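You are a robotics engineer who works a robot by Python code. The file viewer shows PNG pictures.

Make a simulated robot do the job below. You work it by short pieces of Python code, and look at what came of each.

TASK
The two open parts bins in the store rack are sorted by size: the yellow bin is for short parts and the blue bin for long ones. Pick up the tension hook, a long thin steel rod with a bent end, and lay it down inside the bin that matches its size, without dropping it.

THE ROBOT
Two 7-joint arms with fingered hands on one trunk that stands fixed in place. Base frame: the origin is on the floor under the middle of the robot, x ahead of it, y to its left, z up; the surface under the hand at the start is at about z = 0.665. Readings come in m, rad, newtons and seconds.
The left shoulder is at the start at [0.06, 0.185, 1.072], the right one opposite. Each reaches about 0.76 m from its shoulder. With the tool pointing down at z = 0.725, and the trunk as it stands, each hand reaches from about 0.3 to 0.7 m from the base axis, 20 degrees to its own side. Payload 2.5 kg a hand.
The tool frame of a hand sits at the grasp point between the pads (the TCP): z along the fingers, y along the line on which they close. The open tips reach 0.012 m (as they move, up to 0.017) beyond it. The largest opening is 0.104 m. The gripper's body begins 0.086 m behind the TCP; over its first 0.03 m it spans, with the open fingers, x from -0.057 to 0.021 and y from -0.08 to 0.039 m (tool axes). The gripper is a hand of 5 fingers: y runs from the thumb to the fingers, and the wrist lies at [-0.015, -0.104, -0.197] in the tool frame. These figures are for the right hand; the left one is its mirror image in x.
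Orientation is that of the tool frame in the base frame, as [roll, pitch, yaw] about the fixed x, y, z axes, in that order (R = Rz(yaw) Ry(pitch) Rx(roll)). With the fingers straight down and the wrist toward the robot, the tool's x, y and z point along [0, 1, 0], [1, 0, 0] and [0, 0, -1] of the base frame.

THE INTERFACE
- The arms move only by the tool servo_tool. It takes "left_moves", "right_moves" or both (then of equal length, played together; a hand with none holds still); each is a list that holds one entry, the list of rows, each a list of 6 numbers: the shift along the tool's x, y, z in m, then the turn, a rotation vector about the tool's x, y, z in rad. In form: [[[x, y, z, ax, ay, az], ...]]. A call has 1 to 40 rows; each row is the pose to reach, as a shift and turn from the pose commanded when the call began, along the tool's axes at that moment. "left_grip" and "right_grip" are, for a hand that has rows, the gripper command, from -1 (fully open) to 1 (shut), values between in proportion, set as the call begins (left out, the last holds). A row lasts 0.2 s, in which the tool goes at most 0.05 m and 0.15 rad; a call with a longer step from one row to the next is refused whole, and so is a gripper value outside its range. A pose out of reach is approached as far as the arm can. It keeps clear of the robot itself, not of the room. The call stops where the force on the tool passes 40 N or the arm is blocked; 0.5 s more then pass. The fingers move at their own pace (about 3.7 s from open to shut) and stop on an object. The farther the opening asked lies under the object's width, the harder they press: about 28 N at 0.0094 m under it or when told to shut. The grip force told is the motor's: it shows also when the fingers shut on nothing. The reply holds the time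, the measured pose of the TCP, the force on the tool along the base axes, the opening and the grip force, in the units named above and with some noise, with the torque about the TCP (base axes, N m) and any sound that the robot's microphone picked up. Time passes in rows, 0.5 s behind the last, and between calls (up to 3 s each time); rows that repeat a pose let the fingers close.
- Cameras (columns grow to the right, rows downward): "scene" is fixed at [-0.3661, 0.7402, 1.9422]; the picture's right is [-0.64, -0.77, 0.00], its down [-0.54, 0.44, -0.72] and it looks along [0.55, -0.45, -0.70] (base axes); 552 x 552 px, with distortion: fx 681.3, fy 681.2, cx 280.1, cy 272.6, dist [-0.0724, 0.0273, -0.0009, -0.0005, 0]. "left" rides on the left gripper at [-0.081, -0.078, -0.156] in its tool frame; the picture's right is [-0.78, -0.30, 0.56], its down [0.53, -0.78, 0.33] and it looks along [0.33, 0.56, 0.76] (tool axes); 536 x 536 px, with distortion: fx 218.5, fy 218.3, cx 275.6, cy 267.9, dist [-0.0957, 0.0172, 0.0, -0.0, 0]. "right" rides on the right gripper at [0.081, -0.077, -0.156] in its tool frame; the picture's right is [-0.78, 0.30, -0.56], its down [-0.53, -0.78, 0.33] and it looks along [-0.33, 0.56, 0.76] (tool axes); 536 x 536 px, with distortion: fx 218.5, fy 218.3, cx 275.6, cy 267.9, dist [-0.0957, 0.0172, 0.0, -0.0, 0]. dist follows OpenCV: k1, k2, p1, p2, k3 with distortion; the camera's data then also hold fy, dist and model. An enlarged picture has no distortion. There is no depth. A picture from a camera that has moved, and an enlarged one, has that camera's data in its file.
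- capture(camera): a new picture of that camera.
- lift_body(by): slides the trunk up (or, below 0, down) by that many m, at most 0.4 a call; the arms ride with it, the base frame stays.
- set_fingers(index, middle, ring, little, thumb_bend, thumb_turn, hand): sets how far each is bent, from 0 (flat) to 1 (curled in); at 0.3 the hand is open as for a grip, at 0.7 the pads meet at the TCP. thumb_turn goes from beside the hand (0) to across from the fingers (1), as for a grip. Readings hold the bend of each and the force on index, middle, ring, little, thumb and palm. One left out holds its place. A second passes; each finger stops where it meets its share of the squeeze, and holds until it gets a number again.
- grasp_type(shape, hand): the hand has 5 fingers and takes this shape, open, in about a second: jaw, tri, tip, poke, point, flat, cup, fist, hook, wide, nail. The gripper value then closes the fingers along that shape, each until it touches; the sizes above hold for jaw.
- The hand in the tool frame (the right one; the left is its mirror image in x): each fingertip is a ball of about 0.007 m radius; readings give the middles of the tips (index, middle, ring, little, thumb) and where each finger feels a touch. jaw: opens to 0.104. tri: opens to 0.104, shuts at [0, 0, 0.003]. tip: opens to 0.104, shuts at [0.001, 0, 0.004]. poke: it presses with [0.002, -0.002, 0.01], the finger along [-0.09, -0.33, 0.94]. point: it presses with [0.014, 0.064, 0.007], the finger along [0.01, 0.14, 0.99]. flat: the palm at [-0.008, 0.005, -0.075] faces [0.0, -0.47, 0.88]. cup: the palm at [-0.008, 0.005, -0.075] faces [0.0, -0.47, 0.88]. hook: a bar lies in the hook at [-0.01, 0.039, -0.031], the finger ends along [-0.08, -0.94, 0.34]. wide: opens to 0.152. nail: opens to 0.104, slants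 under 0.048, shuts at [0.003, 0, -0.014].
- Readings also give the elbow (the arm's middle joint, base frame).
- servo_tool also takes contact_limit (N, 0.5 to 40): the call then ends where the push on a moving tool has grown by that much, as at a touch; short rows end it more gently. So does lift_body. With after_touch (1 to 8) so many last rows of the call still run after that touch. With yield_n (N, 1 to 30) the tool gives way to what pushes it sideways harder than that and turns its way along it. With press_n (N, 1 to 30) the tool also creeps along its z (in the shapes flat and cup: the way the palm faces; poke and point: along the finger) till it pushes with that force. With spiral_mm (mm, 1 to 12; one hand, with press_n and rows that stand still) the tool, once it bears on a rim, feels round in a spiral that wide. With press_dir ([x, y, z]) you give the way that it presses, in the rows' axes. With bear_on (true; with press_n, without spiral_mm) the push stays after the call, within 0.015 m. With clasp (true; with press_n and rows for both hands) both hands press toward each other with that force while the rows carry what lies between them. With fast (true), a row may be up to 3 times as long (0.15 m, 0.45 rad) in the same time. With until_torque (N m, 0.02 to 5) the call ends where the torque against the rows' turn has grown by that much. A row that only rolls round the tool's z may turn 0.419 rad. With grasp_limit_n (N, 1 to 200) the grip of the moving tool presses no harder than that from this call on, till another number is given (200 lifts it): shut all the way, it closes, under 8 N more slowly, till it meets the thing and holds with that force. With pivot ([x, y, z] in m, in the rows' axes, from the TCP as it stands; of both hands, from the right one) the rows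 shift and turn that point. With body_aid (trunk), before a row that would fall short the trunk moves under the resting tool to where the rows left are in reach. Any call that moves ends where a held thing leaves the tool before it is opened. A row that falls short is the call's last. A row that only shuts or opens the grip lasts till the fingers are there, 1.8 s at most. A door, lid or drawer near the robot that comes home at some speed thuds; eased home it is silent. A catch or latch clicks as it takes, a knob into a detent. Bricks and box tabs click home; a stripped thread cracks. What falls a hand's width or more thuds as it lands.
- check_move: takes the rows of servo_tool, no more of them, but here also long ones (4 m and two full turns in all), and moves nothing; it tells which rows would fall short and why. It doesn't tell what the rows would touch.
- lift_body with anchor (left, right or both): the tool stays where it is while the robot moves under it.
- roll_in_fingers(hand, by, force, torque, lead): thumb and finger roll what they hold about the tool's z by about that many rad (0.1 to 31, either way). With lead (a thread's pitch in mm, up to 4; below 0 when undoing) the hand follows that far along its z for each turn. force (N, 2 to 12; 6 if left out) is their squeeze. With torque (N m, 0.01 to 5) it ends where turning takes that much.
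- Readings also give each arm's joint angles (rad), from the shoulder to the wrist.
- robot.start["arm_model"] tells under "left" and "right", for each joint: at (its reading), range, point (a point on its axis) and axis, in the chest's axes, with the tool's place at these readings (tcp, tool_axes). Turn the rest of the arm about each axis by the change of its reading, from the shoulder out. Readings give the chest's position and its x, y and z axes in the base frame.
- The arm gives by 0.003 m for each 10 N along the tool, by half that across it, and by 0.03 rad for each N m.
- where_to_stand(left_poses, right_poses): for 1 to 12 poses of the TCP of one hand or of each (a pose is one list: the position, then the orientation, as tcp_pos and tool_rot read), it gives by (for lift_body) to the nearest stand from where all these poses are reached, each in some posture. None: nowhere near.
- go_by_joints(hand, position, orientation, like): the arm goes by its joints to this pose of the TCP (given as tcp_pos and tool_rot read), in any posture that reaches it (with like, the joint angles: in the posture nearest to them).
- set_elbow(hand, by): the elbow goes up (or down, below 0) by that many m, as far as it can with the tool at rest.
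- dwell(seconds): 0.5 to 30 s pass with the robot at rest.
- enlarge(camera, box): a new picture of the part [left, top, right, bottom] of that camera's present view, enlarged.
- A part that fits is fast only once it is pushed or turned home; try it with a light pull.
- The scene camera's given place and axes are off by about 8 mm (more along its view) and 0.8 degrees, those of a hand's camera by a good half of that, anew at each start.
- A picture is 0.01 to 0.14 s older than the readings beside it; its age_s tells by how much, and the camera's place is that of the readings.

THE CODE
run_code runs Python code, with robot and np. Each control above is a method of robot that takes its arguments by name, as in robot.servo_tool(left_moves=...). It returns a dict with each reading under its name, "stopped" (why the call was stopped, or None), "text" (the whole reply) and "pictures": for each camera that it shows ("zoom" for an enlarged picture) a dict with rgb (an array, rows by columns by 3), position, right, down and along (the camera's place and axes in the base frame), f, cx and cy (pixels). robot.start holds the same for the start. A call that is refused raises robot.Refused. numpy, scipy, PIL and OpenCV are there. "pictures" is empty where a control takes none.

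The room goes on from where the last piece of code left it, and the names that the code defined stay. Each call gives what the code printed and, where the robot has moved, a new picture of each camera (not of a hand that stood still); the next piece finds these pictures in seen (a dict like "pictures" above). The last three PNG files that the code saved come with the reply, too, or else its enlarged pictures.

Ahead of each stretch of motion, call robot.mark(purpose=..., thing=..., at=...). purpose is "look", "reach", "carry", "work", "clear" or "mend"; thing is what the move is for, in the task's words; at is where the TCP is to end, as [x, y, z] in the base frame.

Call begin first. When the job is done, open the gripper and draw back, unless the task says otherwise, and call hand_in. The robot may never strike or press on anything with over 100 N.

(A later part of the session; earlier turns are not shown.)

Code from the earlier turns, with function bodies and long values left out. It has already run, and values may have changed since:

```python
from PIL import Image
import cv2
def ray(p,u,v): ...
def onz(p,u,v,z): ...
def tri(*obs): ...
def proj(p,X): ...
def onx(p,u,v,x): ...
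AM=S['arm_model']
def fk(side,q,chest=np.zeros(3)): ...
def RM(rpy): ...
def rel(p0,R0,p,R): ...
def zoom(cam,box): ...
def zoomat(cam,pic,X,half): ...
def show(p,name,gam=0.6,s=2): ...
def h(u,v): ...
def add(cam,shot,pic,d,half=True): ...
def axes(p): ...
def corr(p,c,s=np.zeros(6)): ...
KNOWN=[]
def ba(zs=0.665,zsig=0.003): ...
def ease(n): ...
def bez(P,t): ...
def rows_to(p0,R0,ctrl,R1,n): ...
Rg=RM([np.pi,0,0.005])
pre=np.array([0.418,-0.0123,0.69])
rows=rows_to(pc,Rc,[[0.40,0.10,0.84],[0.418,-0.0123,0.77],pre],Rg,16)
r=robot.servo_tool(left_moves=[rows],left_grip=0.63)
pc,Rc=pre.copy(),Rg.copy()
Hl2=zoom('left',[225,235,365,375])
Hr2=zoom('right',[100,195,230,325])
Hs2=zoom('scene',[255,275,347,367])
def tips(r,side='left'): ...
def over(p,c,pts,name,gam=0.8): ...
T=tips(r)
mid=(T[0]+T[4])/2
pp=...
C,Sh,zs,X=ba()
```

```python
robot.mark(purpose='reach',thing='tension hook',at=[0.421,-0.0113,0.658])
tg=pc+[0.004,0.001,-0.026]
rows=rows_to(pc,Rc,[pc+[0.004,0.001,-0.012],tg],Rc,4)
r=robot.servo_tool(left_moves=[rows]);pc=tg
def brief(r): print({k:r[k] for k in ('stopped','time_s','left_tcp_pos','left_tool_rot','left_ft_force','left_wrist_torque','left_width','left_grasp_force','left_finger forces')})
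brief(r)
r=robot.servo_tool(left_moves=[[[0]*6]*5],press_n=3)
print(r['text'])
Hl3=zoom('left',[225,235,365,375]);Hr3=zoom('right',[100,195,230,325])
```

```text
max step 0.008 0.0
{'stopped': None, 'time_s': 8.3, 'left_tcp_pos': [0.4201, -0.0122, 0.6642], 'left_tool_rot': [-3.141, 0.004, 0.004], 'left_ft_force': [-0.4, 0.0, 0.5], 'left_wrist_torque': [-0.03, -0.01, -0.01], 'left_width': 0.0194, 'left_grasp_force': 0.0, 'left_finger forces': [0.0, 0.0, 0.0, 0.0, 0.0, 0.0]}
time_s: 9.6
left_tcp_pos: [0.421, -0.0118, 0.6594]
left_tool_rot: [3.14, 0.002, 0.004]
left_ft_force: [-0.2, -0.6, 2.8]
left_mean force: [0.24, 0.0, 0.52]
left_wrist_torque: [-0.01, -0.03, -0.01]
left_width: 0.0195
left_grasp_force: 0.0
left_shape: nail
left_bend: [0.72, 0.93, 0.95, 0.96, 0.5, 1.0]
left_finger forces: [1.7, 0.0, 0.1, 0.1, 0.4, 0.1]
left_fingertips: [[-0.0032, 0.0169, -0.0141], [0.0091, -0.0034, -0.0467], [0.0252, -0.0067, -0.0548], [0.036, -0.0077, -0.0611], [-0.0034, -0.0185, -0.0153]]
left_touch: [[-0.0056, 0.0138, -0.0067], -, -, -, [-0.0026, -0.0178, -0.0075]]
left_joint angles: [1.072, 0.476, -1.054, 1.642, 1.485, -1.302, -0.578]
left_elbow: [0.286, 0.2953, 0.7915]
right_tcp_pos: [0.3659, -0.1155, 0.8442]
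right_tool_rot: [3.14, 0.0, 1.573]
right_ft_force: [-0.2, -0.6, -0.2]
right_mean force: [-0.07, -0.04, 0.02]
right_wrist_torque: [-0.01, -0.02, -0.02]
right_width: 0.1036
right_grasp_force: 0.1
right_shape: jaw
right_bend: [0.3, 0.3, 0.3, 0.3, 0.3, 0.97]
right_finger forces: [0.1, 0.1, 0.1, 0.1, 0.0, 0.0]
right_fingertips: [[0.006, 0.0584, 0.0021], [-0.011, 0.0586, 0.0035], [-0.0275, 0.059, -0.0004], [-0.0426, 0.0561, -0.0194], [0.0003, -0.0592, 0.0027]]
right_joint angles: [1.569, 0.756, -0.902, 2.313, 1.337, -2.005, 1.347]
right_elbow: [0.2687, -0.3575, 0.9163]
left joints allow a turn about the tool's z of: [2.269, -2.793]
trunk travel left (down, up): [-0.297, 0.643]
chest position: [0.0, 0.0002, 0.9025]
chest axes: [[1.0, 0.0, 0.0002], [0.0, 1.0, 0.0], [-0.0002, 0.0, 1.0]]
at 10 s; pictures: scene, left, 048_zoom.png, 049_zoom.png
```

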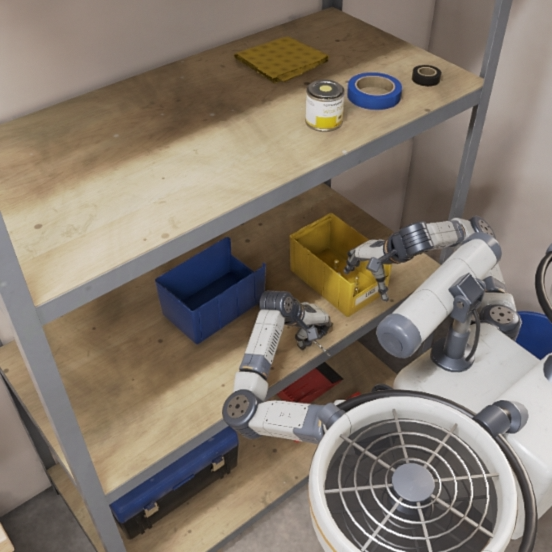

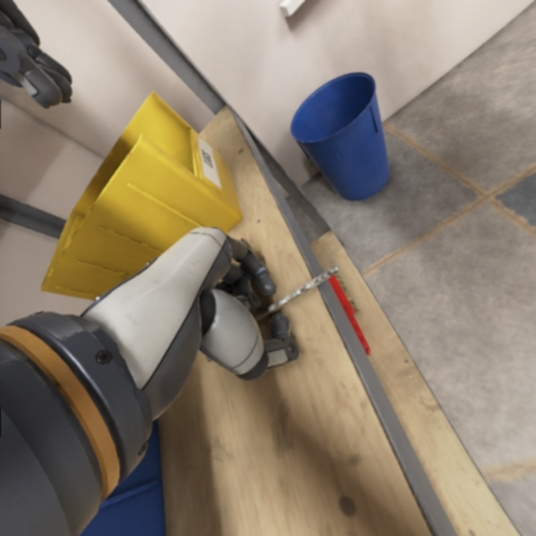

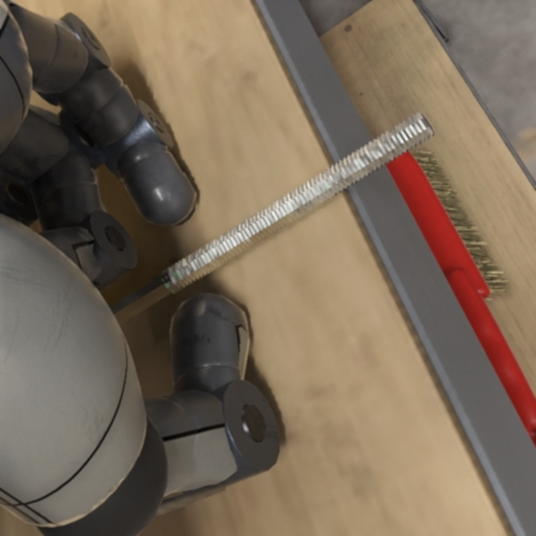

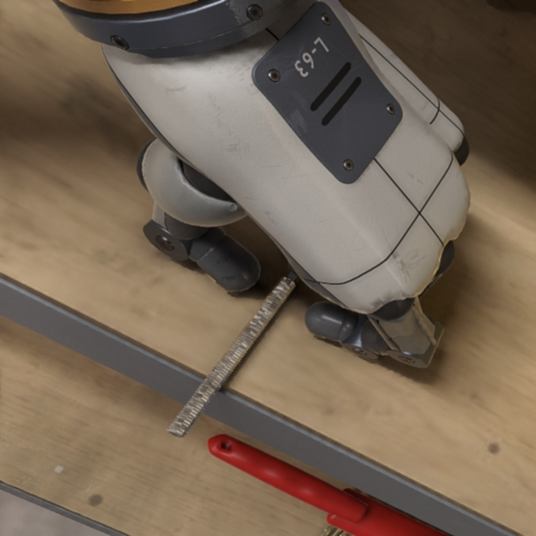

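```python
r=robot.servo_tool(left_moves=[[[0]*6]*7],left_grip=1,grasp_limit_n=5,press_n=3)
print(r['text'])
Hl4=zoom('left',[225,235,365,375]);Hr4=zoom('right',[100,195,230,325])
```

```text
time_s: 12.1
left_tcp_pos: [0.4206, -0.0121, 0.6596]
left_tool_rot: [3.14, 0.004, 0.004]
left_ft_force: [-0.1, -1.2, 3.3]
left_mean force: [-0.38, -1.13, 3.35]
left_wrist_torque: [-0.04, 0.01, 0.04]
left_width: 0.0016
left_grasp_force: 5.0
left_shape: nail
left_bend: [0.76, 1.0, 1.0, 1.0, 0.5, 1.0]
left_finger forces: [7.2, 0.1, 0.0, 0.1, 3.5, 0.0]
left_fingertips: [[-0.0039, 0.0052, -0.014], [0.0095, -0.0031, -0.0566], [0.0256, -0.0062, -0.0626], [0.036, -0.0057, -0.0688], [-0.0029, -0.0114, -0.0163]]
left_touch: [[-0.0045, 0.0051, -0.0099], -, -, -, [-0.0029, -0.0052, -0.0142]]
left_joint angles: [1.072, 0.476, -1.054, 1.642, 1.485, -1.302, -0.576]
left_elbow: [0.2838, 0.2953, 0.7946]
right_tcp_pos: [0.3659, -0.1156, 0.8442]
right_tool_rot: [3.14, 0.0, 1.573]
right_ft_force: [0.3, -0.6, 0.3]
right_mean force: [-0.22, -0.03, 0.02]
right_wrist_torque: [0.01, 0.02, 0.02]
right_width: 0.1036
right_grasp_force: 0.0
right_shape: jaw
right_bend: [0.3, 0.3, 0.3, 0.3, 0.3, 0.97]
right_finger forces: [0.0, 0.0, 0.0, 0.1, 0.0, 0.0]
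right_fingertips: [[0.006, 0.0584, 0.0021], [-0.011, 0.0586, 0.0035], [-0.0275, 0.059, -0.0004], [-0.0426, 0.0561, -0.0194], [0.0003, -0.0592, 0.0027]]
right_joint angles: [1.569, 0.756, -0.902, 2.313, 1.337, -2.005, 1.347]
right_elbow: [0.2687, -0.3575, 0.9163]
left joints allow a turn about the tool's z of: [2.269, -2.793]
trunk travel left (down, up): [-0.297, 0.643]
chest position: [-0.0001, 0.0002, 0.9025]
chest axes: [[1.0, 0.0, 0.0003], [0.0, 1.0, 0.0001], [-0.0003, -0.0001, 1.0]]
at 12 s; pictures: scene, left, 052_zoom.png, 053_zoom.png
```

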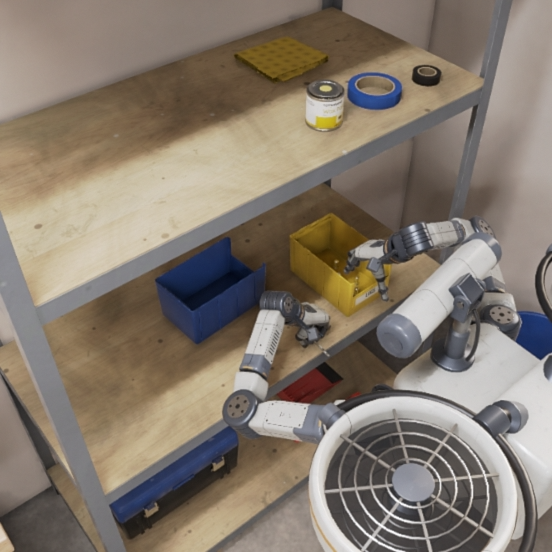

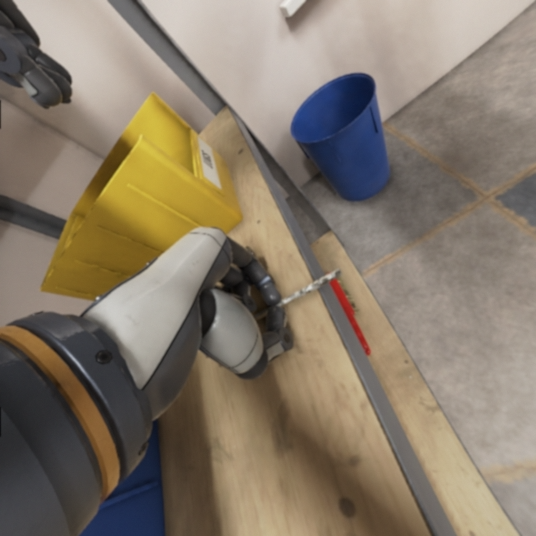

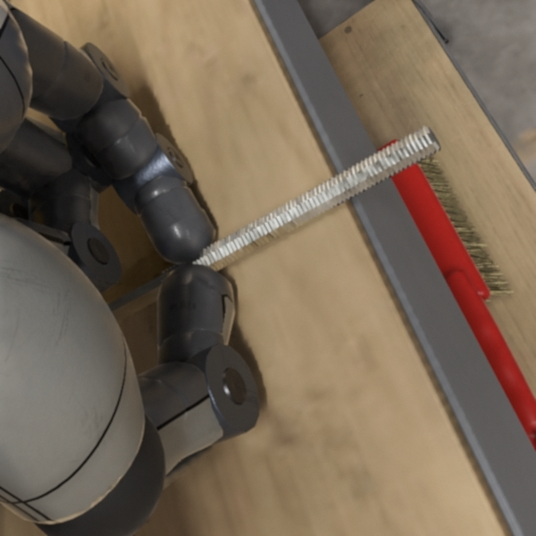

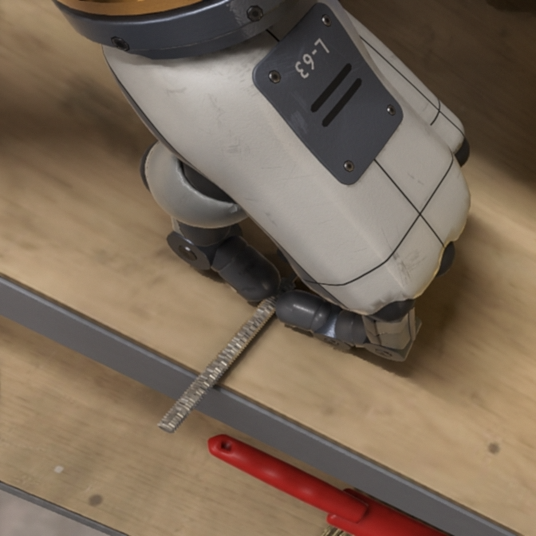

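```python
r4=r
a=zoom('left',[245,268,320,343]);b=zoom('right',[135,235,200,300]);c=zoom('scene',[285,312,345,372])
show(a,'a.png',0.7);show(b,'b.png',0.7);show(c,'c.png',0.7)
print(a['f'],tips(r)[[0,4]])
print(tri((corr(Hl4,C['L']),432,138),(corr(Hr4,C['R']),165,428)),tri((corr(Hl3,C['L']),426,124),(corr(Hr3,C['R']),175,433)))
```

```text
1536.5 [[ 0.41677681 -0.01729303  0.67362375]
 [ 0.41771947 -0.00068548  0.67589329]]
(array([ 0.3586, -0.007 ,  0.6706]), [0.0001, 0.0001]) (array([ 0.3587, -0.0104,  0.6697]), [0.0001, 0.0001])
at 12 s; pictures: a.png, b.png, c.png
```

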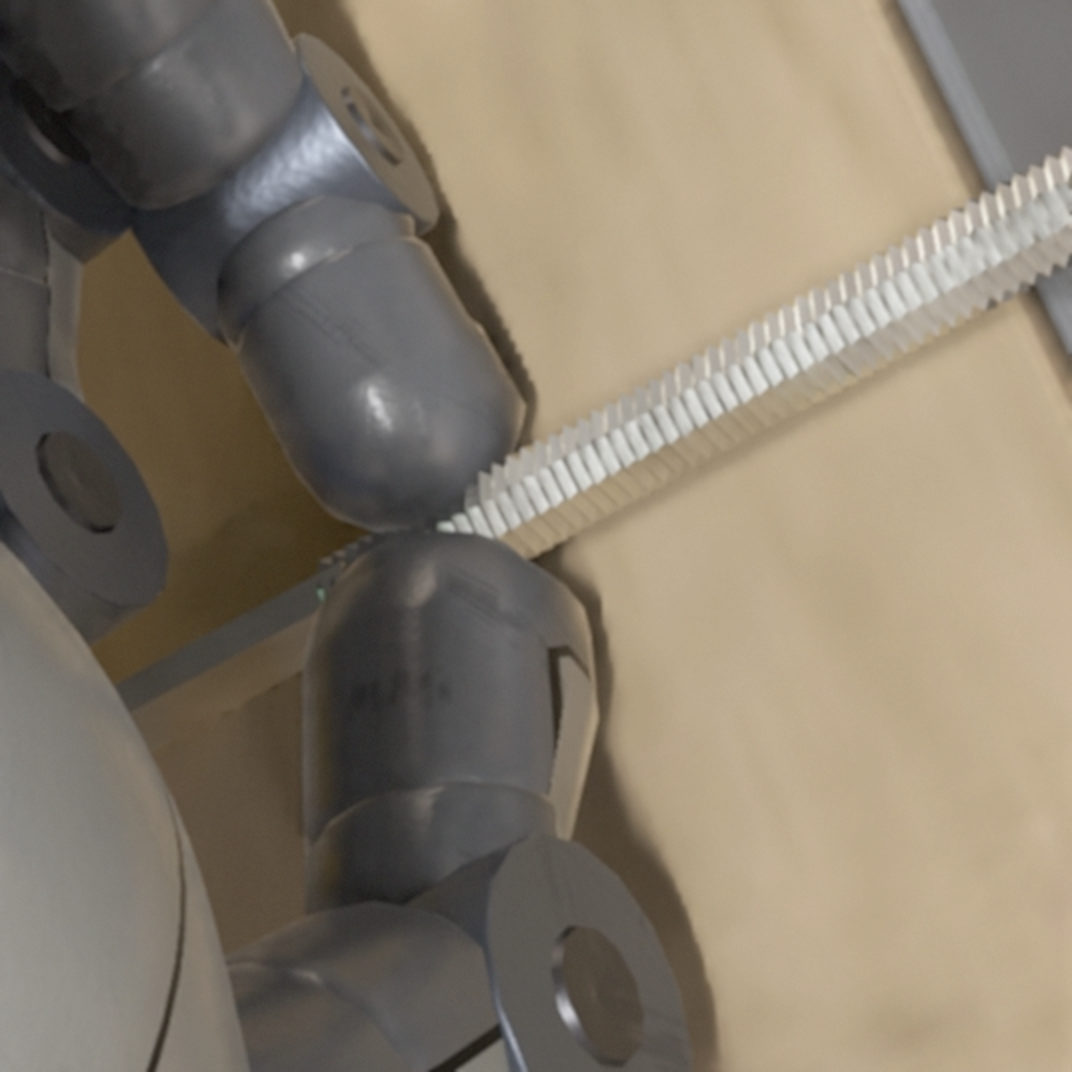

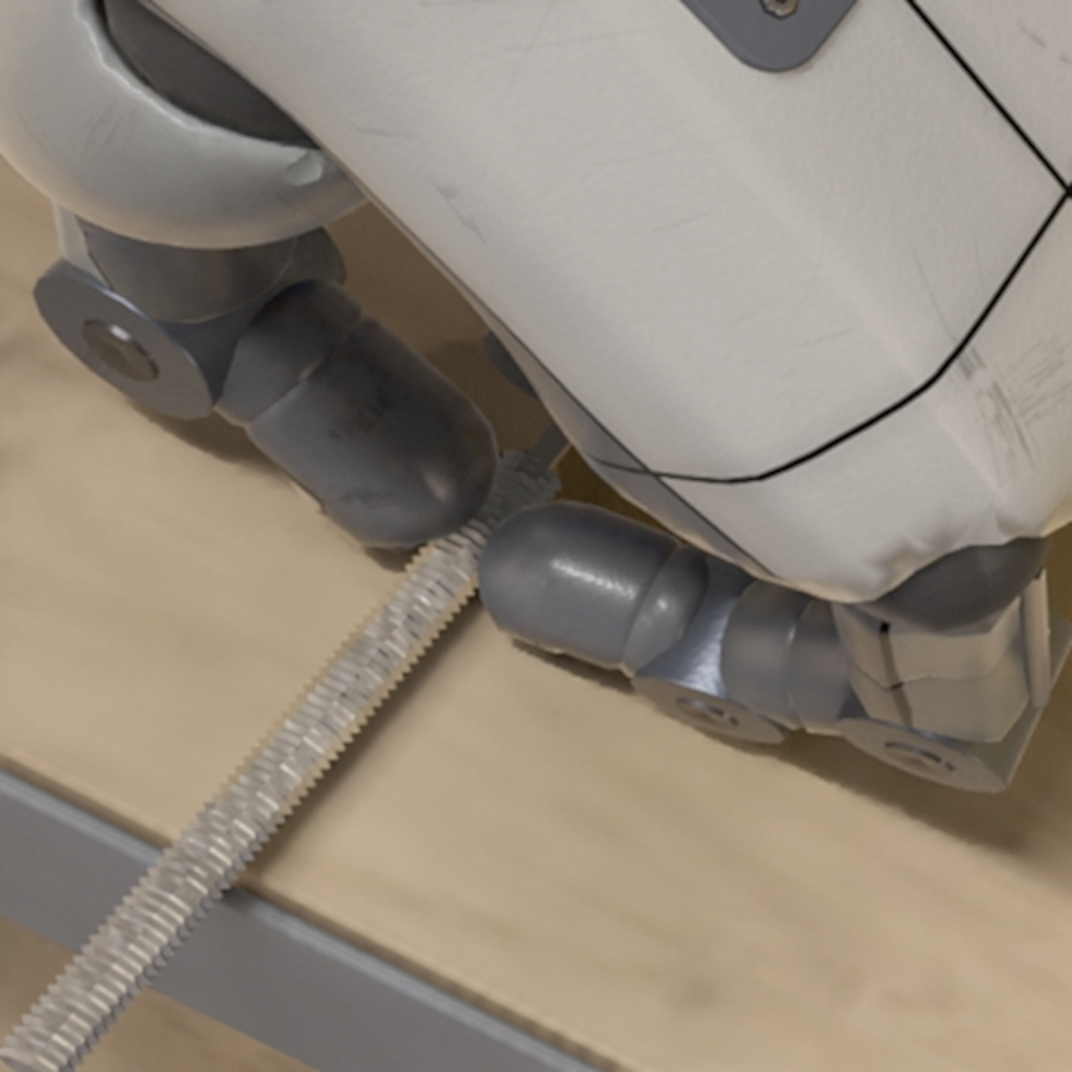

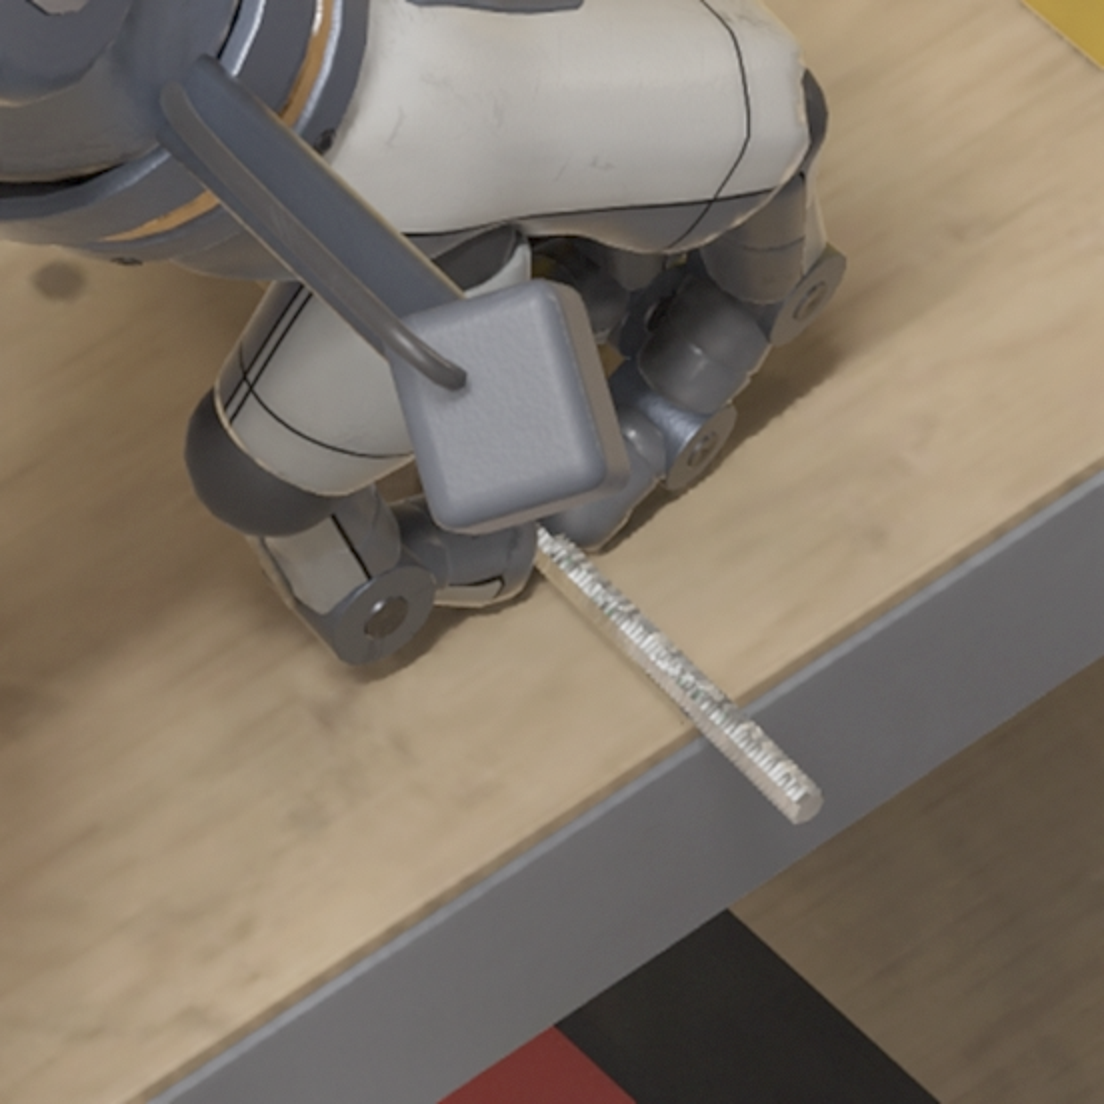

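```python
robot.mark(purpose='carry',thing='tension hook',at=[0.421,-0.012,0.683])
r=robot.servo_tool(left_moves=[[[0,0,-0.008*i,0,0,0] for i in (1,2,3)]])
print(r['text']);r5=r
Hl5=zoom('left',[225,235,365,375]);Hr5=zoom('right',[100,195,230,325]);Hs5=zoom('scene',[270,295,345,370])
show(Hl5,'a.png',0.7);show(Hr5,'b.png',0.7);show(Hs5,'c.png',0.7)
```

```text
time_s: 13.1
left_tcp_pos: [0.422, -0.011, 0.6818]
left_tool_rot: [-3.141, 0.004, 0.004]
left_ft_force: [-0.1, 0.1, -0.7]
left_wrist_torque: [0.02, 0.01, 0.0]
left_width: 0.001
left_grasp_force: 4.9
left_shape: nail
left_bend: [0.76, 1.0, 1.0, 1.0, 0.5, 1.0]
left_finger forces: [4.2, 0.0, 0.1, 0.0, 3.4, 0.1]
left_fingertips: [[-0.004, 0.0062, -0.0127], [0.0095, -0.0031, -0.0566], [0.0249, -0.0063, -0.0645], [0.036, -0.0057, -0.0688], [-0.0029, -0.0112, -0.0148]]
left_touch: [[-0.0027, 0.0012, -0.0124], -, -, -, [-0.0024, -0.0053, -0.0138]]
left_joint angles: [1.117, 0.473, -1.031, 1.653, 1.511, -1.346, -0.545]
left_elbow: [0.2863, 0.2925, 0.8011]
right_tcp_pos: [0.3661, -0.1156, 0.8442]
right_tool_rot: [3.14, 0.0, 1.573]
right_ft_force: [-0.1, 1.3, -0.2]
right_wrist_torque: [-0.03, 0.01, 0.0]
right_width: 0.1036
right_grasp_force: 0.1
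right_shape: jaw
right_bend: [0.3, 0.3, 0.3, 0.3, 0.3, 0.97]
right_finger forces: [0.0, 0.0, 0.1, 0.1, 0.0, 0.0]
right_fingertips: [[0.006, 0.0584, 0.0021], [-0.011, 0.0586, 0.0035], [-0.0275, 0.059, -0.0004], [-0.0426, 0.0561, -0.0194], [0.0003, -0.0592, 0.0027]]
right_joint angles: [1.569, 0.756, -0.902, 2.313, 1.337, -2.005, 1.347]
right_elbow: [0.2687, -0.3575, 0.9163]
left joints allow a turn about the tool's z of: [2.269, -2.269]
trunk travel left (down, up): [-0.297, 0.643]
chest position: [0.0001, 0.0002, 0.9025]
chest axes: [[1.0, 0.0, -0.0001], [0.0, 1.0, 0.0], [0.0001, 0.0, 1.0]]
at 13 s; pictures: scene, left, a.png, b.png, c.png
```

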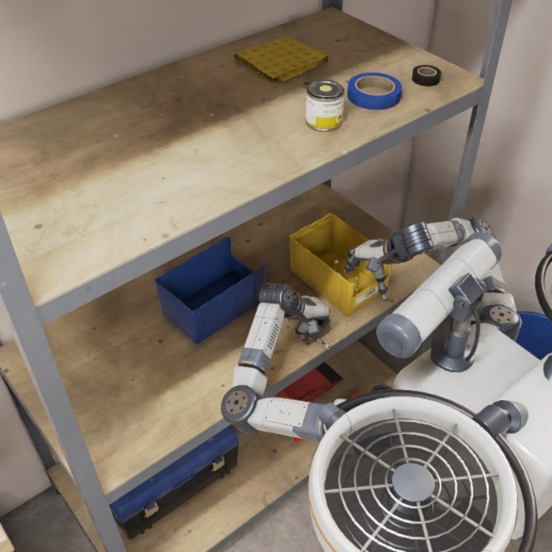

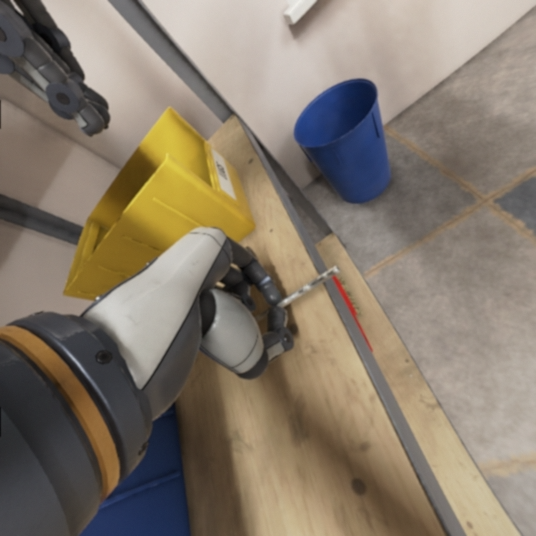

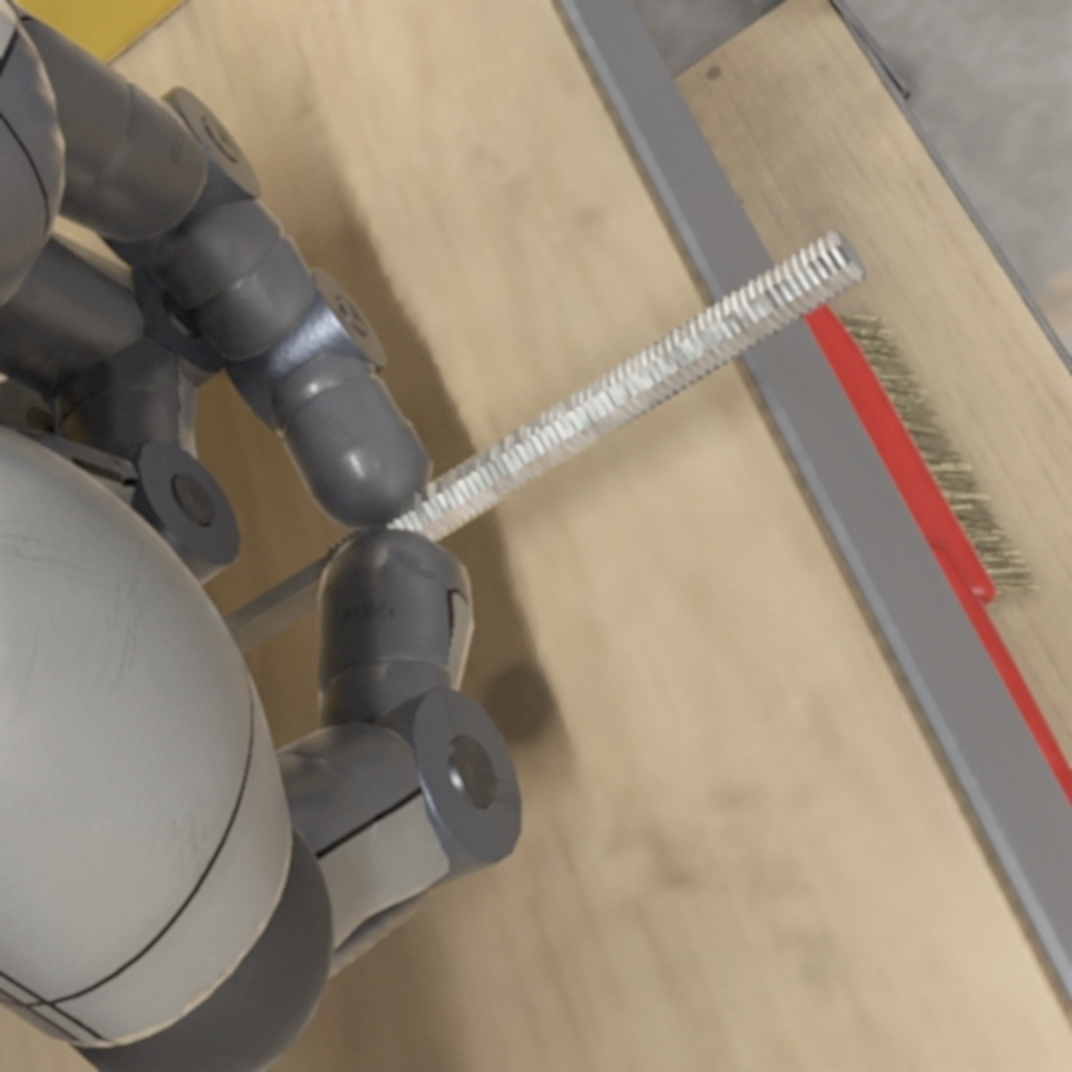

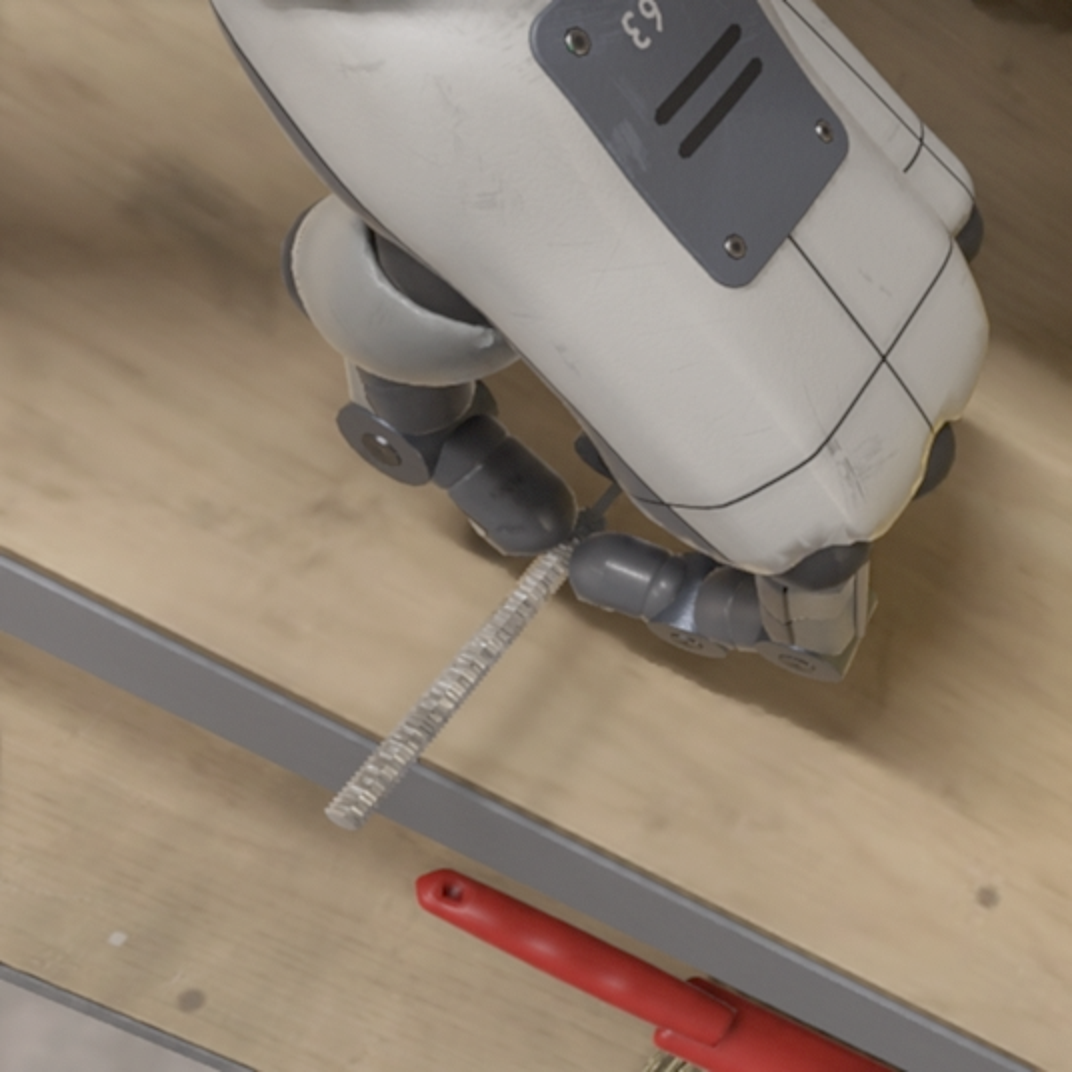

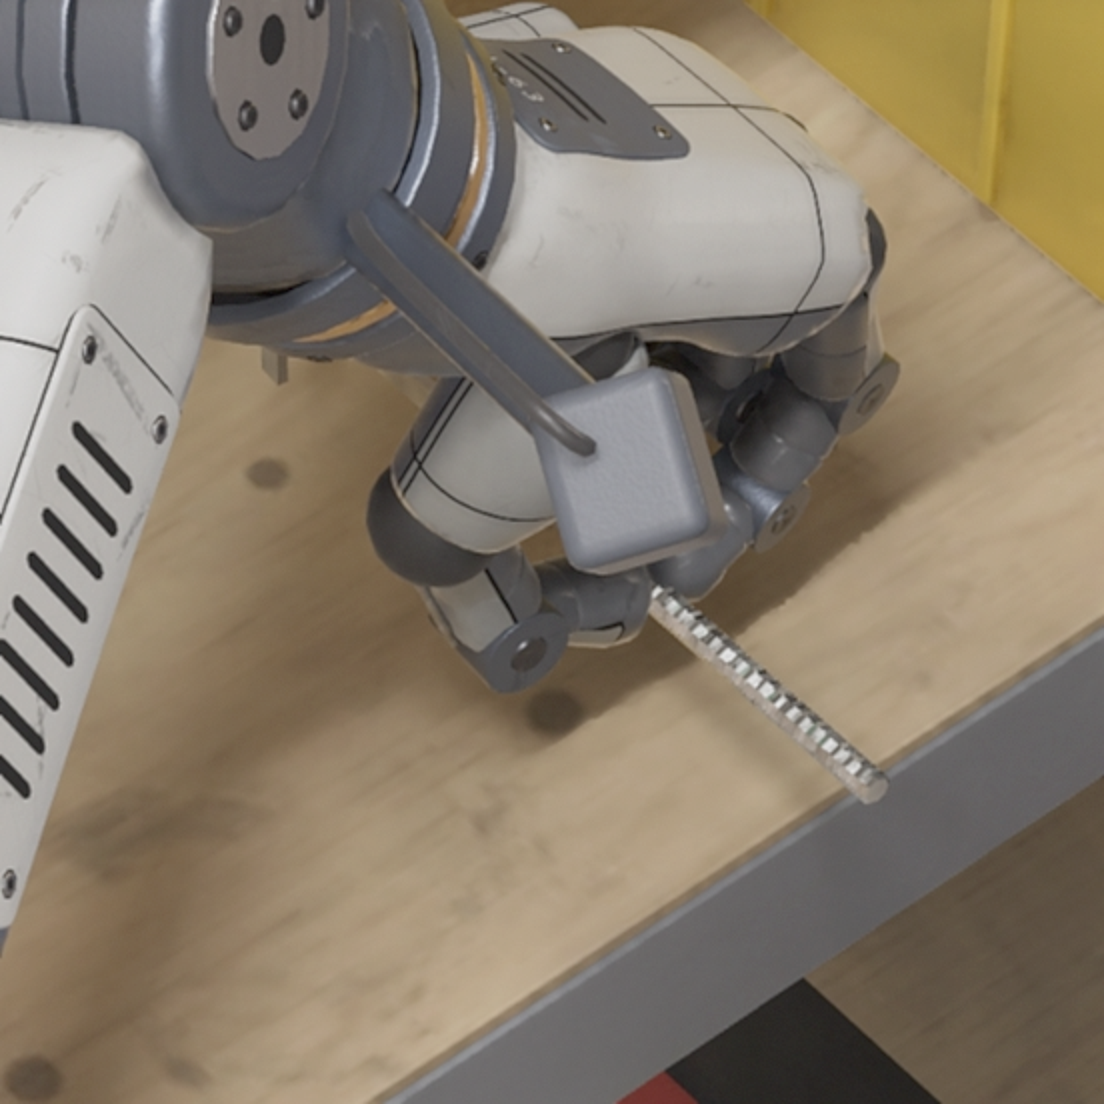

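```python
pt=np.array(r5['left_tcp_pos']);Rt=RM(r5['left_tool_rot'])
e=tri((corr(Hl5,C['L']),*h(849,256)),(corr(Hr5,C['R']),*h(342,820)),(corr(Hs5,C['S']),*h(877,791)));print(e,Rt.T@(e[0]-pt))
tp=onx(corr(Hs5,C['S']),*h(281,383),0.499);print(tp,Rt.T@(tp-pt))
m=AM['left'];A=np.array(m['tool_axes']).T
W=A.T@(np.array(m['point'][5])-m['tcp']);ax=-A.T@np.array(m['axis'][6]);print(W,ax)
e1=np.array([1.,0,0]);e2=np.cross(ax,e1)
def ring(s,rad,n=48): return np.array([W+s*ax+rad*(np.cos(a)*e1+np.sin(a)*e2) for a in np.linspace(0,2*np.pi,n,endpoint=False)])
def over2(p,c,sets,name,gam=0.7):
    q=corr(p,C[c]);im=(255*(p['rgb']/255.)**gam).astype(np.uint8);im=cv2.resize(im,None,fx=2,fy=2,interpolation=cv2.INTER_CUBIC)
    for Ys,col in sets:
        for Y in Ys:
            u,v=proj(q,Y)*2+0.5;cv2.circle(im,(int(u),int(v)),2,col,-1)
    Image.fromarray(im).save(name)
Ws=zoom('scene',[255,275,340,360]);Wr=zoom('right',[20,110,240,330]);Wsr=zoom('scene',[340,210,430,300])
sets=[(pt+ring(0.06,0.035)@Rt.T,(255,0,0)),(pt+ring(0.08,0.035)@Rt.T,(0,255,0)),(pt+np.array([W,[-0.081,-0.078,-0.156]])@Rt.T,(255,255,0))]
over2(Ws,'S',sets,'a.png');over2(Wr,'R',sets,'b.png')
pr=np.array(r5['right_tcp_pos']);Rr=RM(r5['right_tool_rot'])@np.diag([-1,1,1])
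over2(Wsr,'S',[(pr+ring(0.06,0.035)@Rr.T,(255,0,0)),(pr+ring(0.08,0.035)@Rr.T,(0,255,0)),(pr+np.array([W,[-0.081,-0.078,-0.156]])@Rr.T,(255,255,0))],'c.png')
```

```text
(array([ 0.3596, -0.0075,  0.6955]), [0.0008, 0.0005, 0.0004]) [-0.0624398  -0.00375754 -0.01344812]
[0.499      0.00160242 0.67956294] [ 0.07705813 -0.01229317  0.00193612]
[ 0.015      -0.10441973 -0.19728956] [1.0000000e-04 6.0177987e-01 7.9863983e-01]
at 13 s; pictures: a.png, b.png, c.png
```

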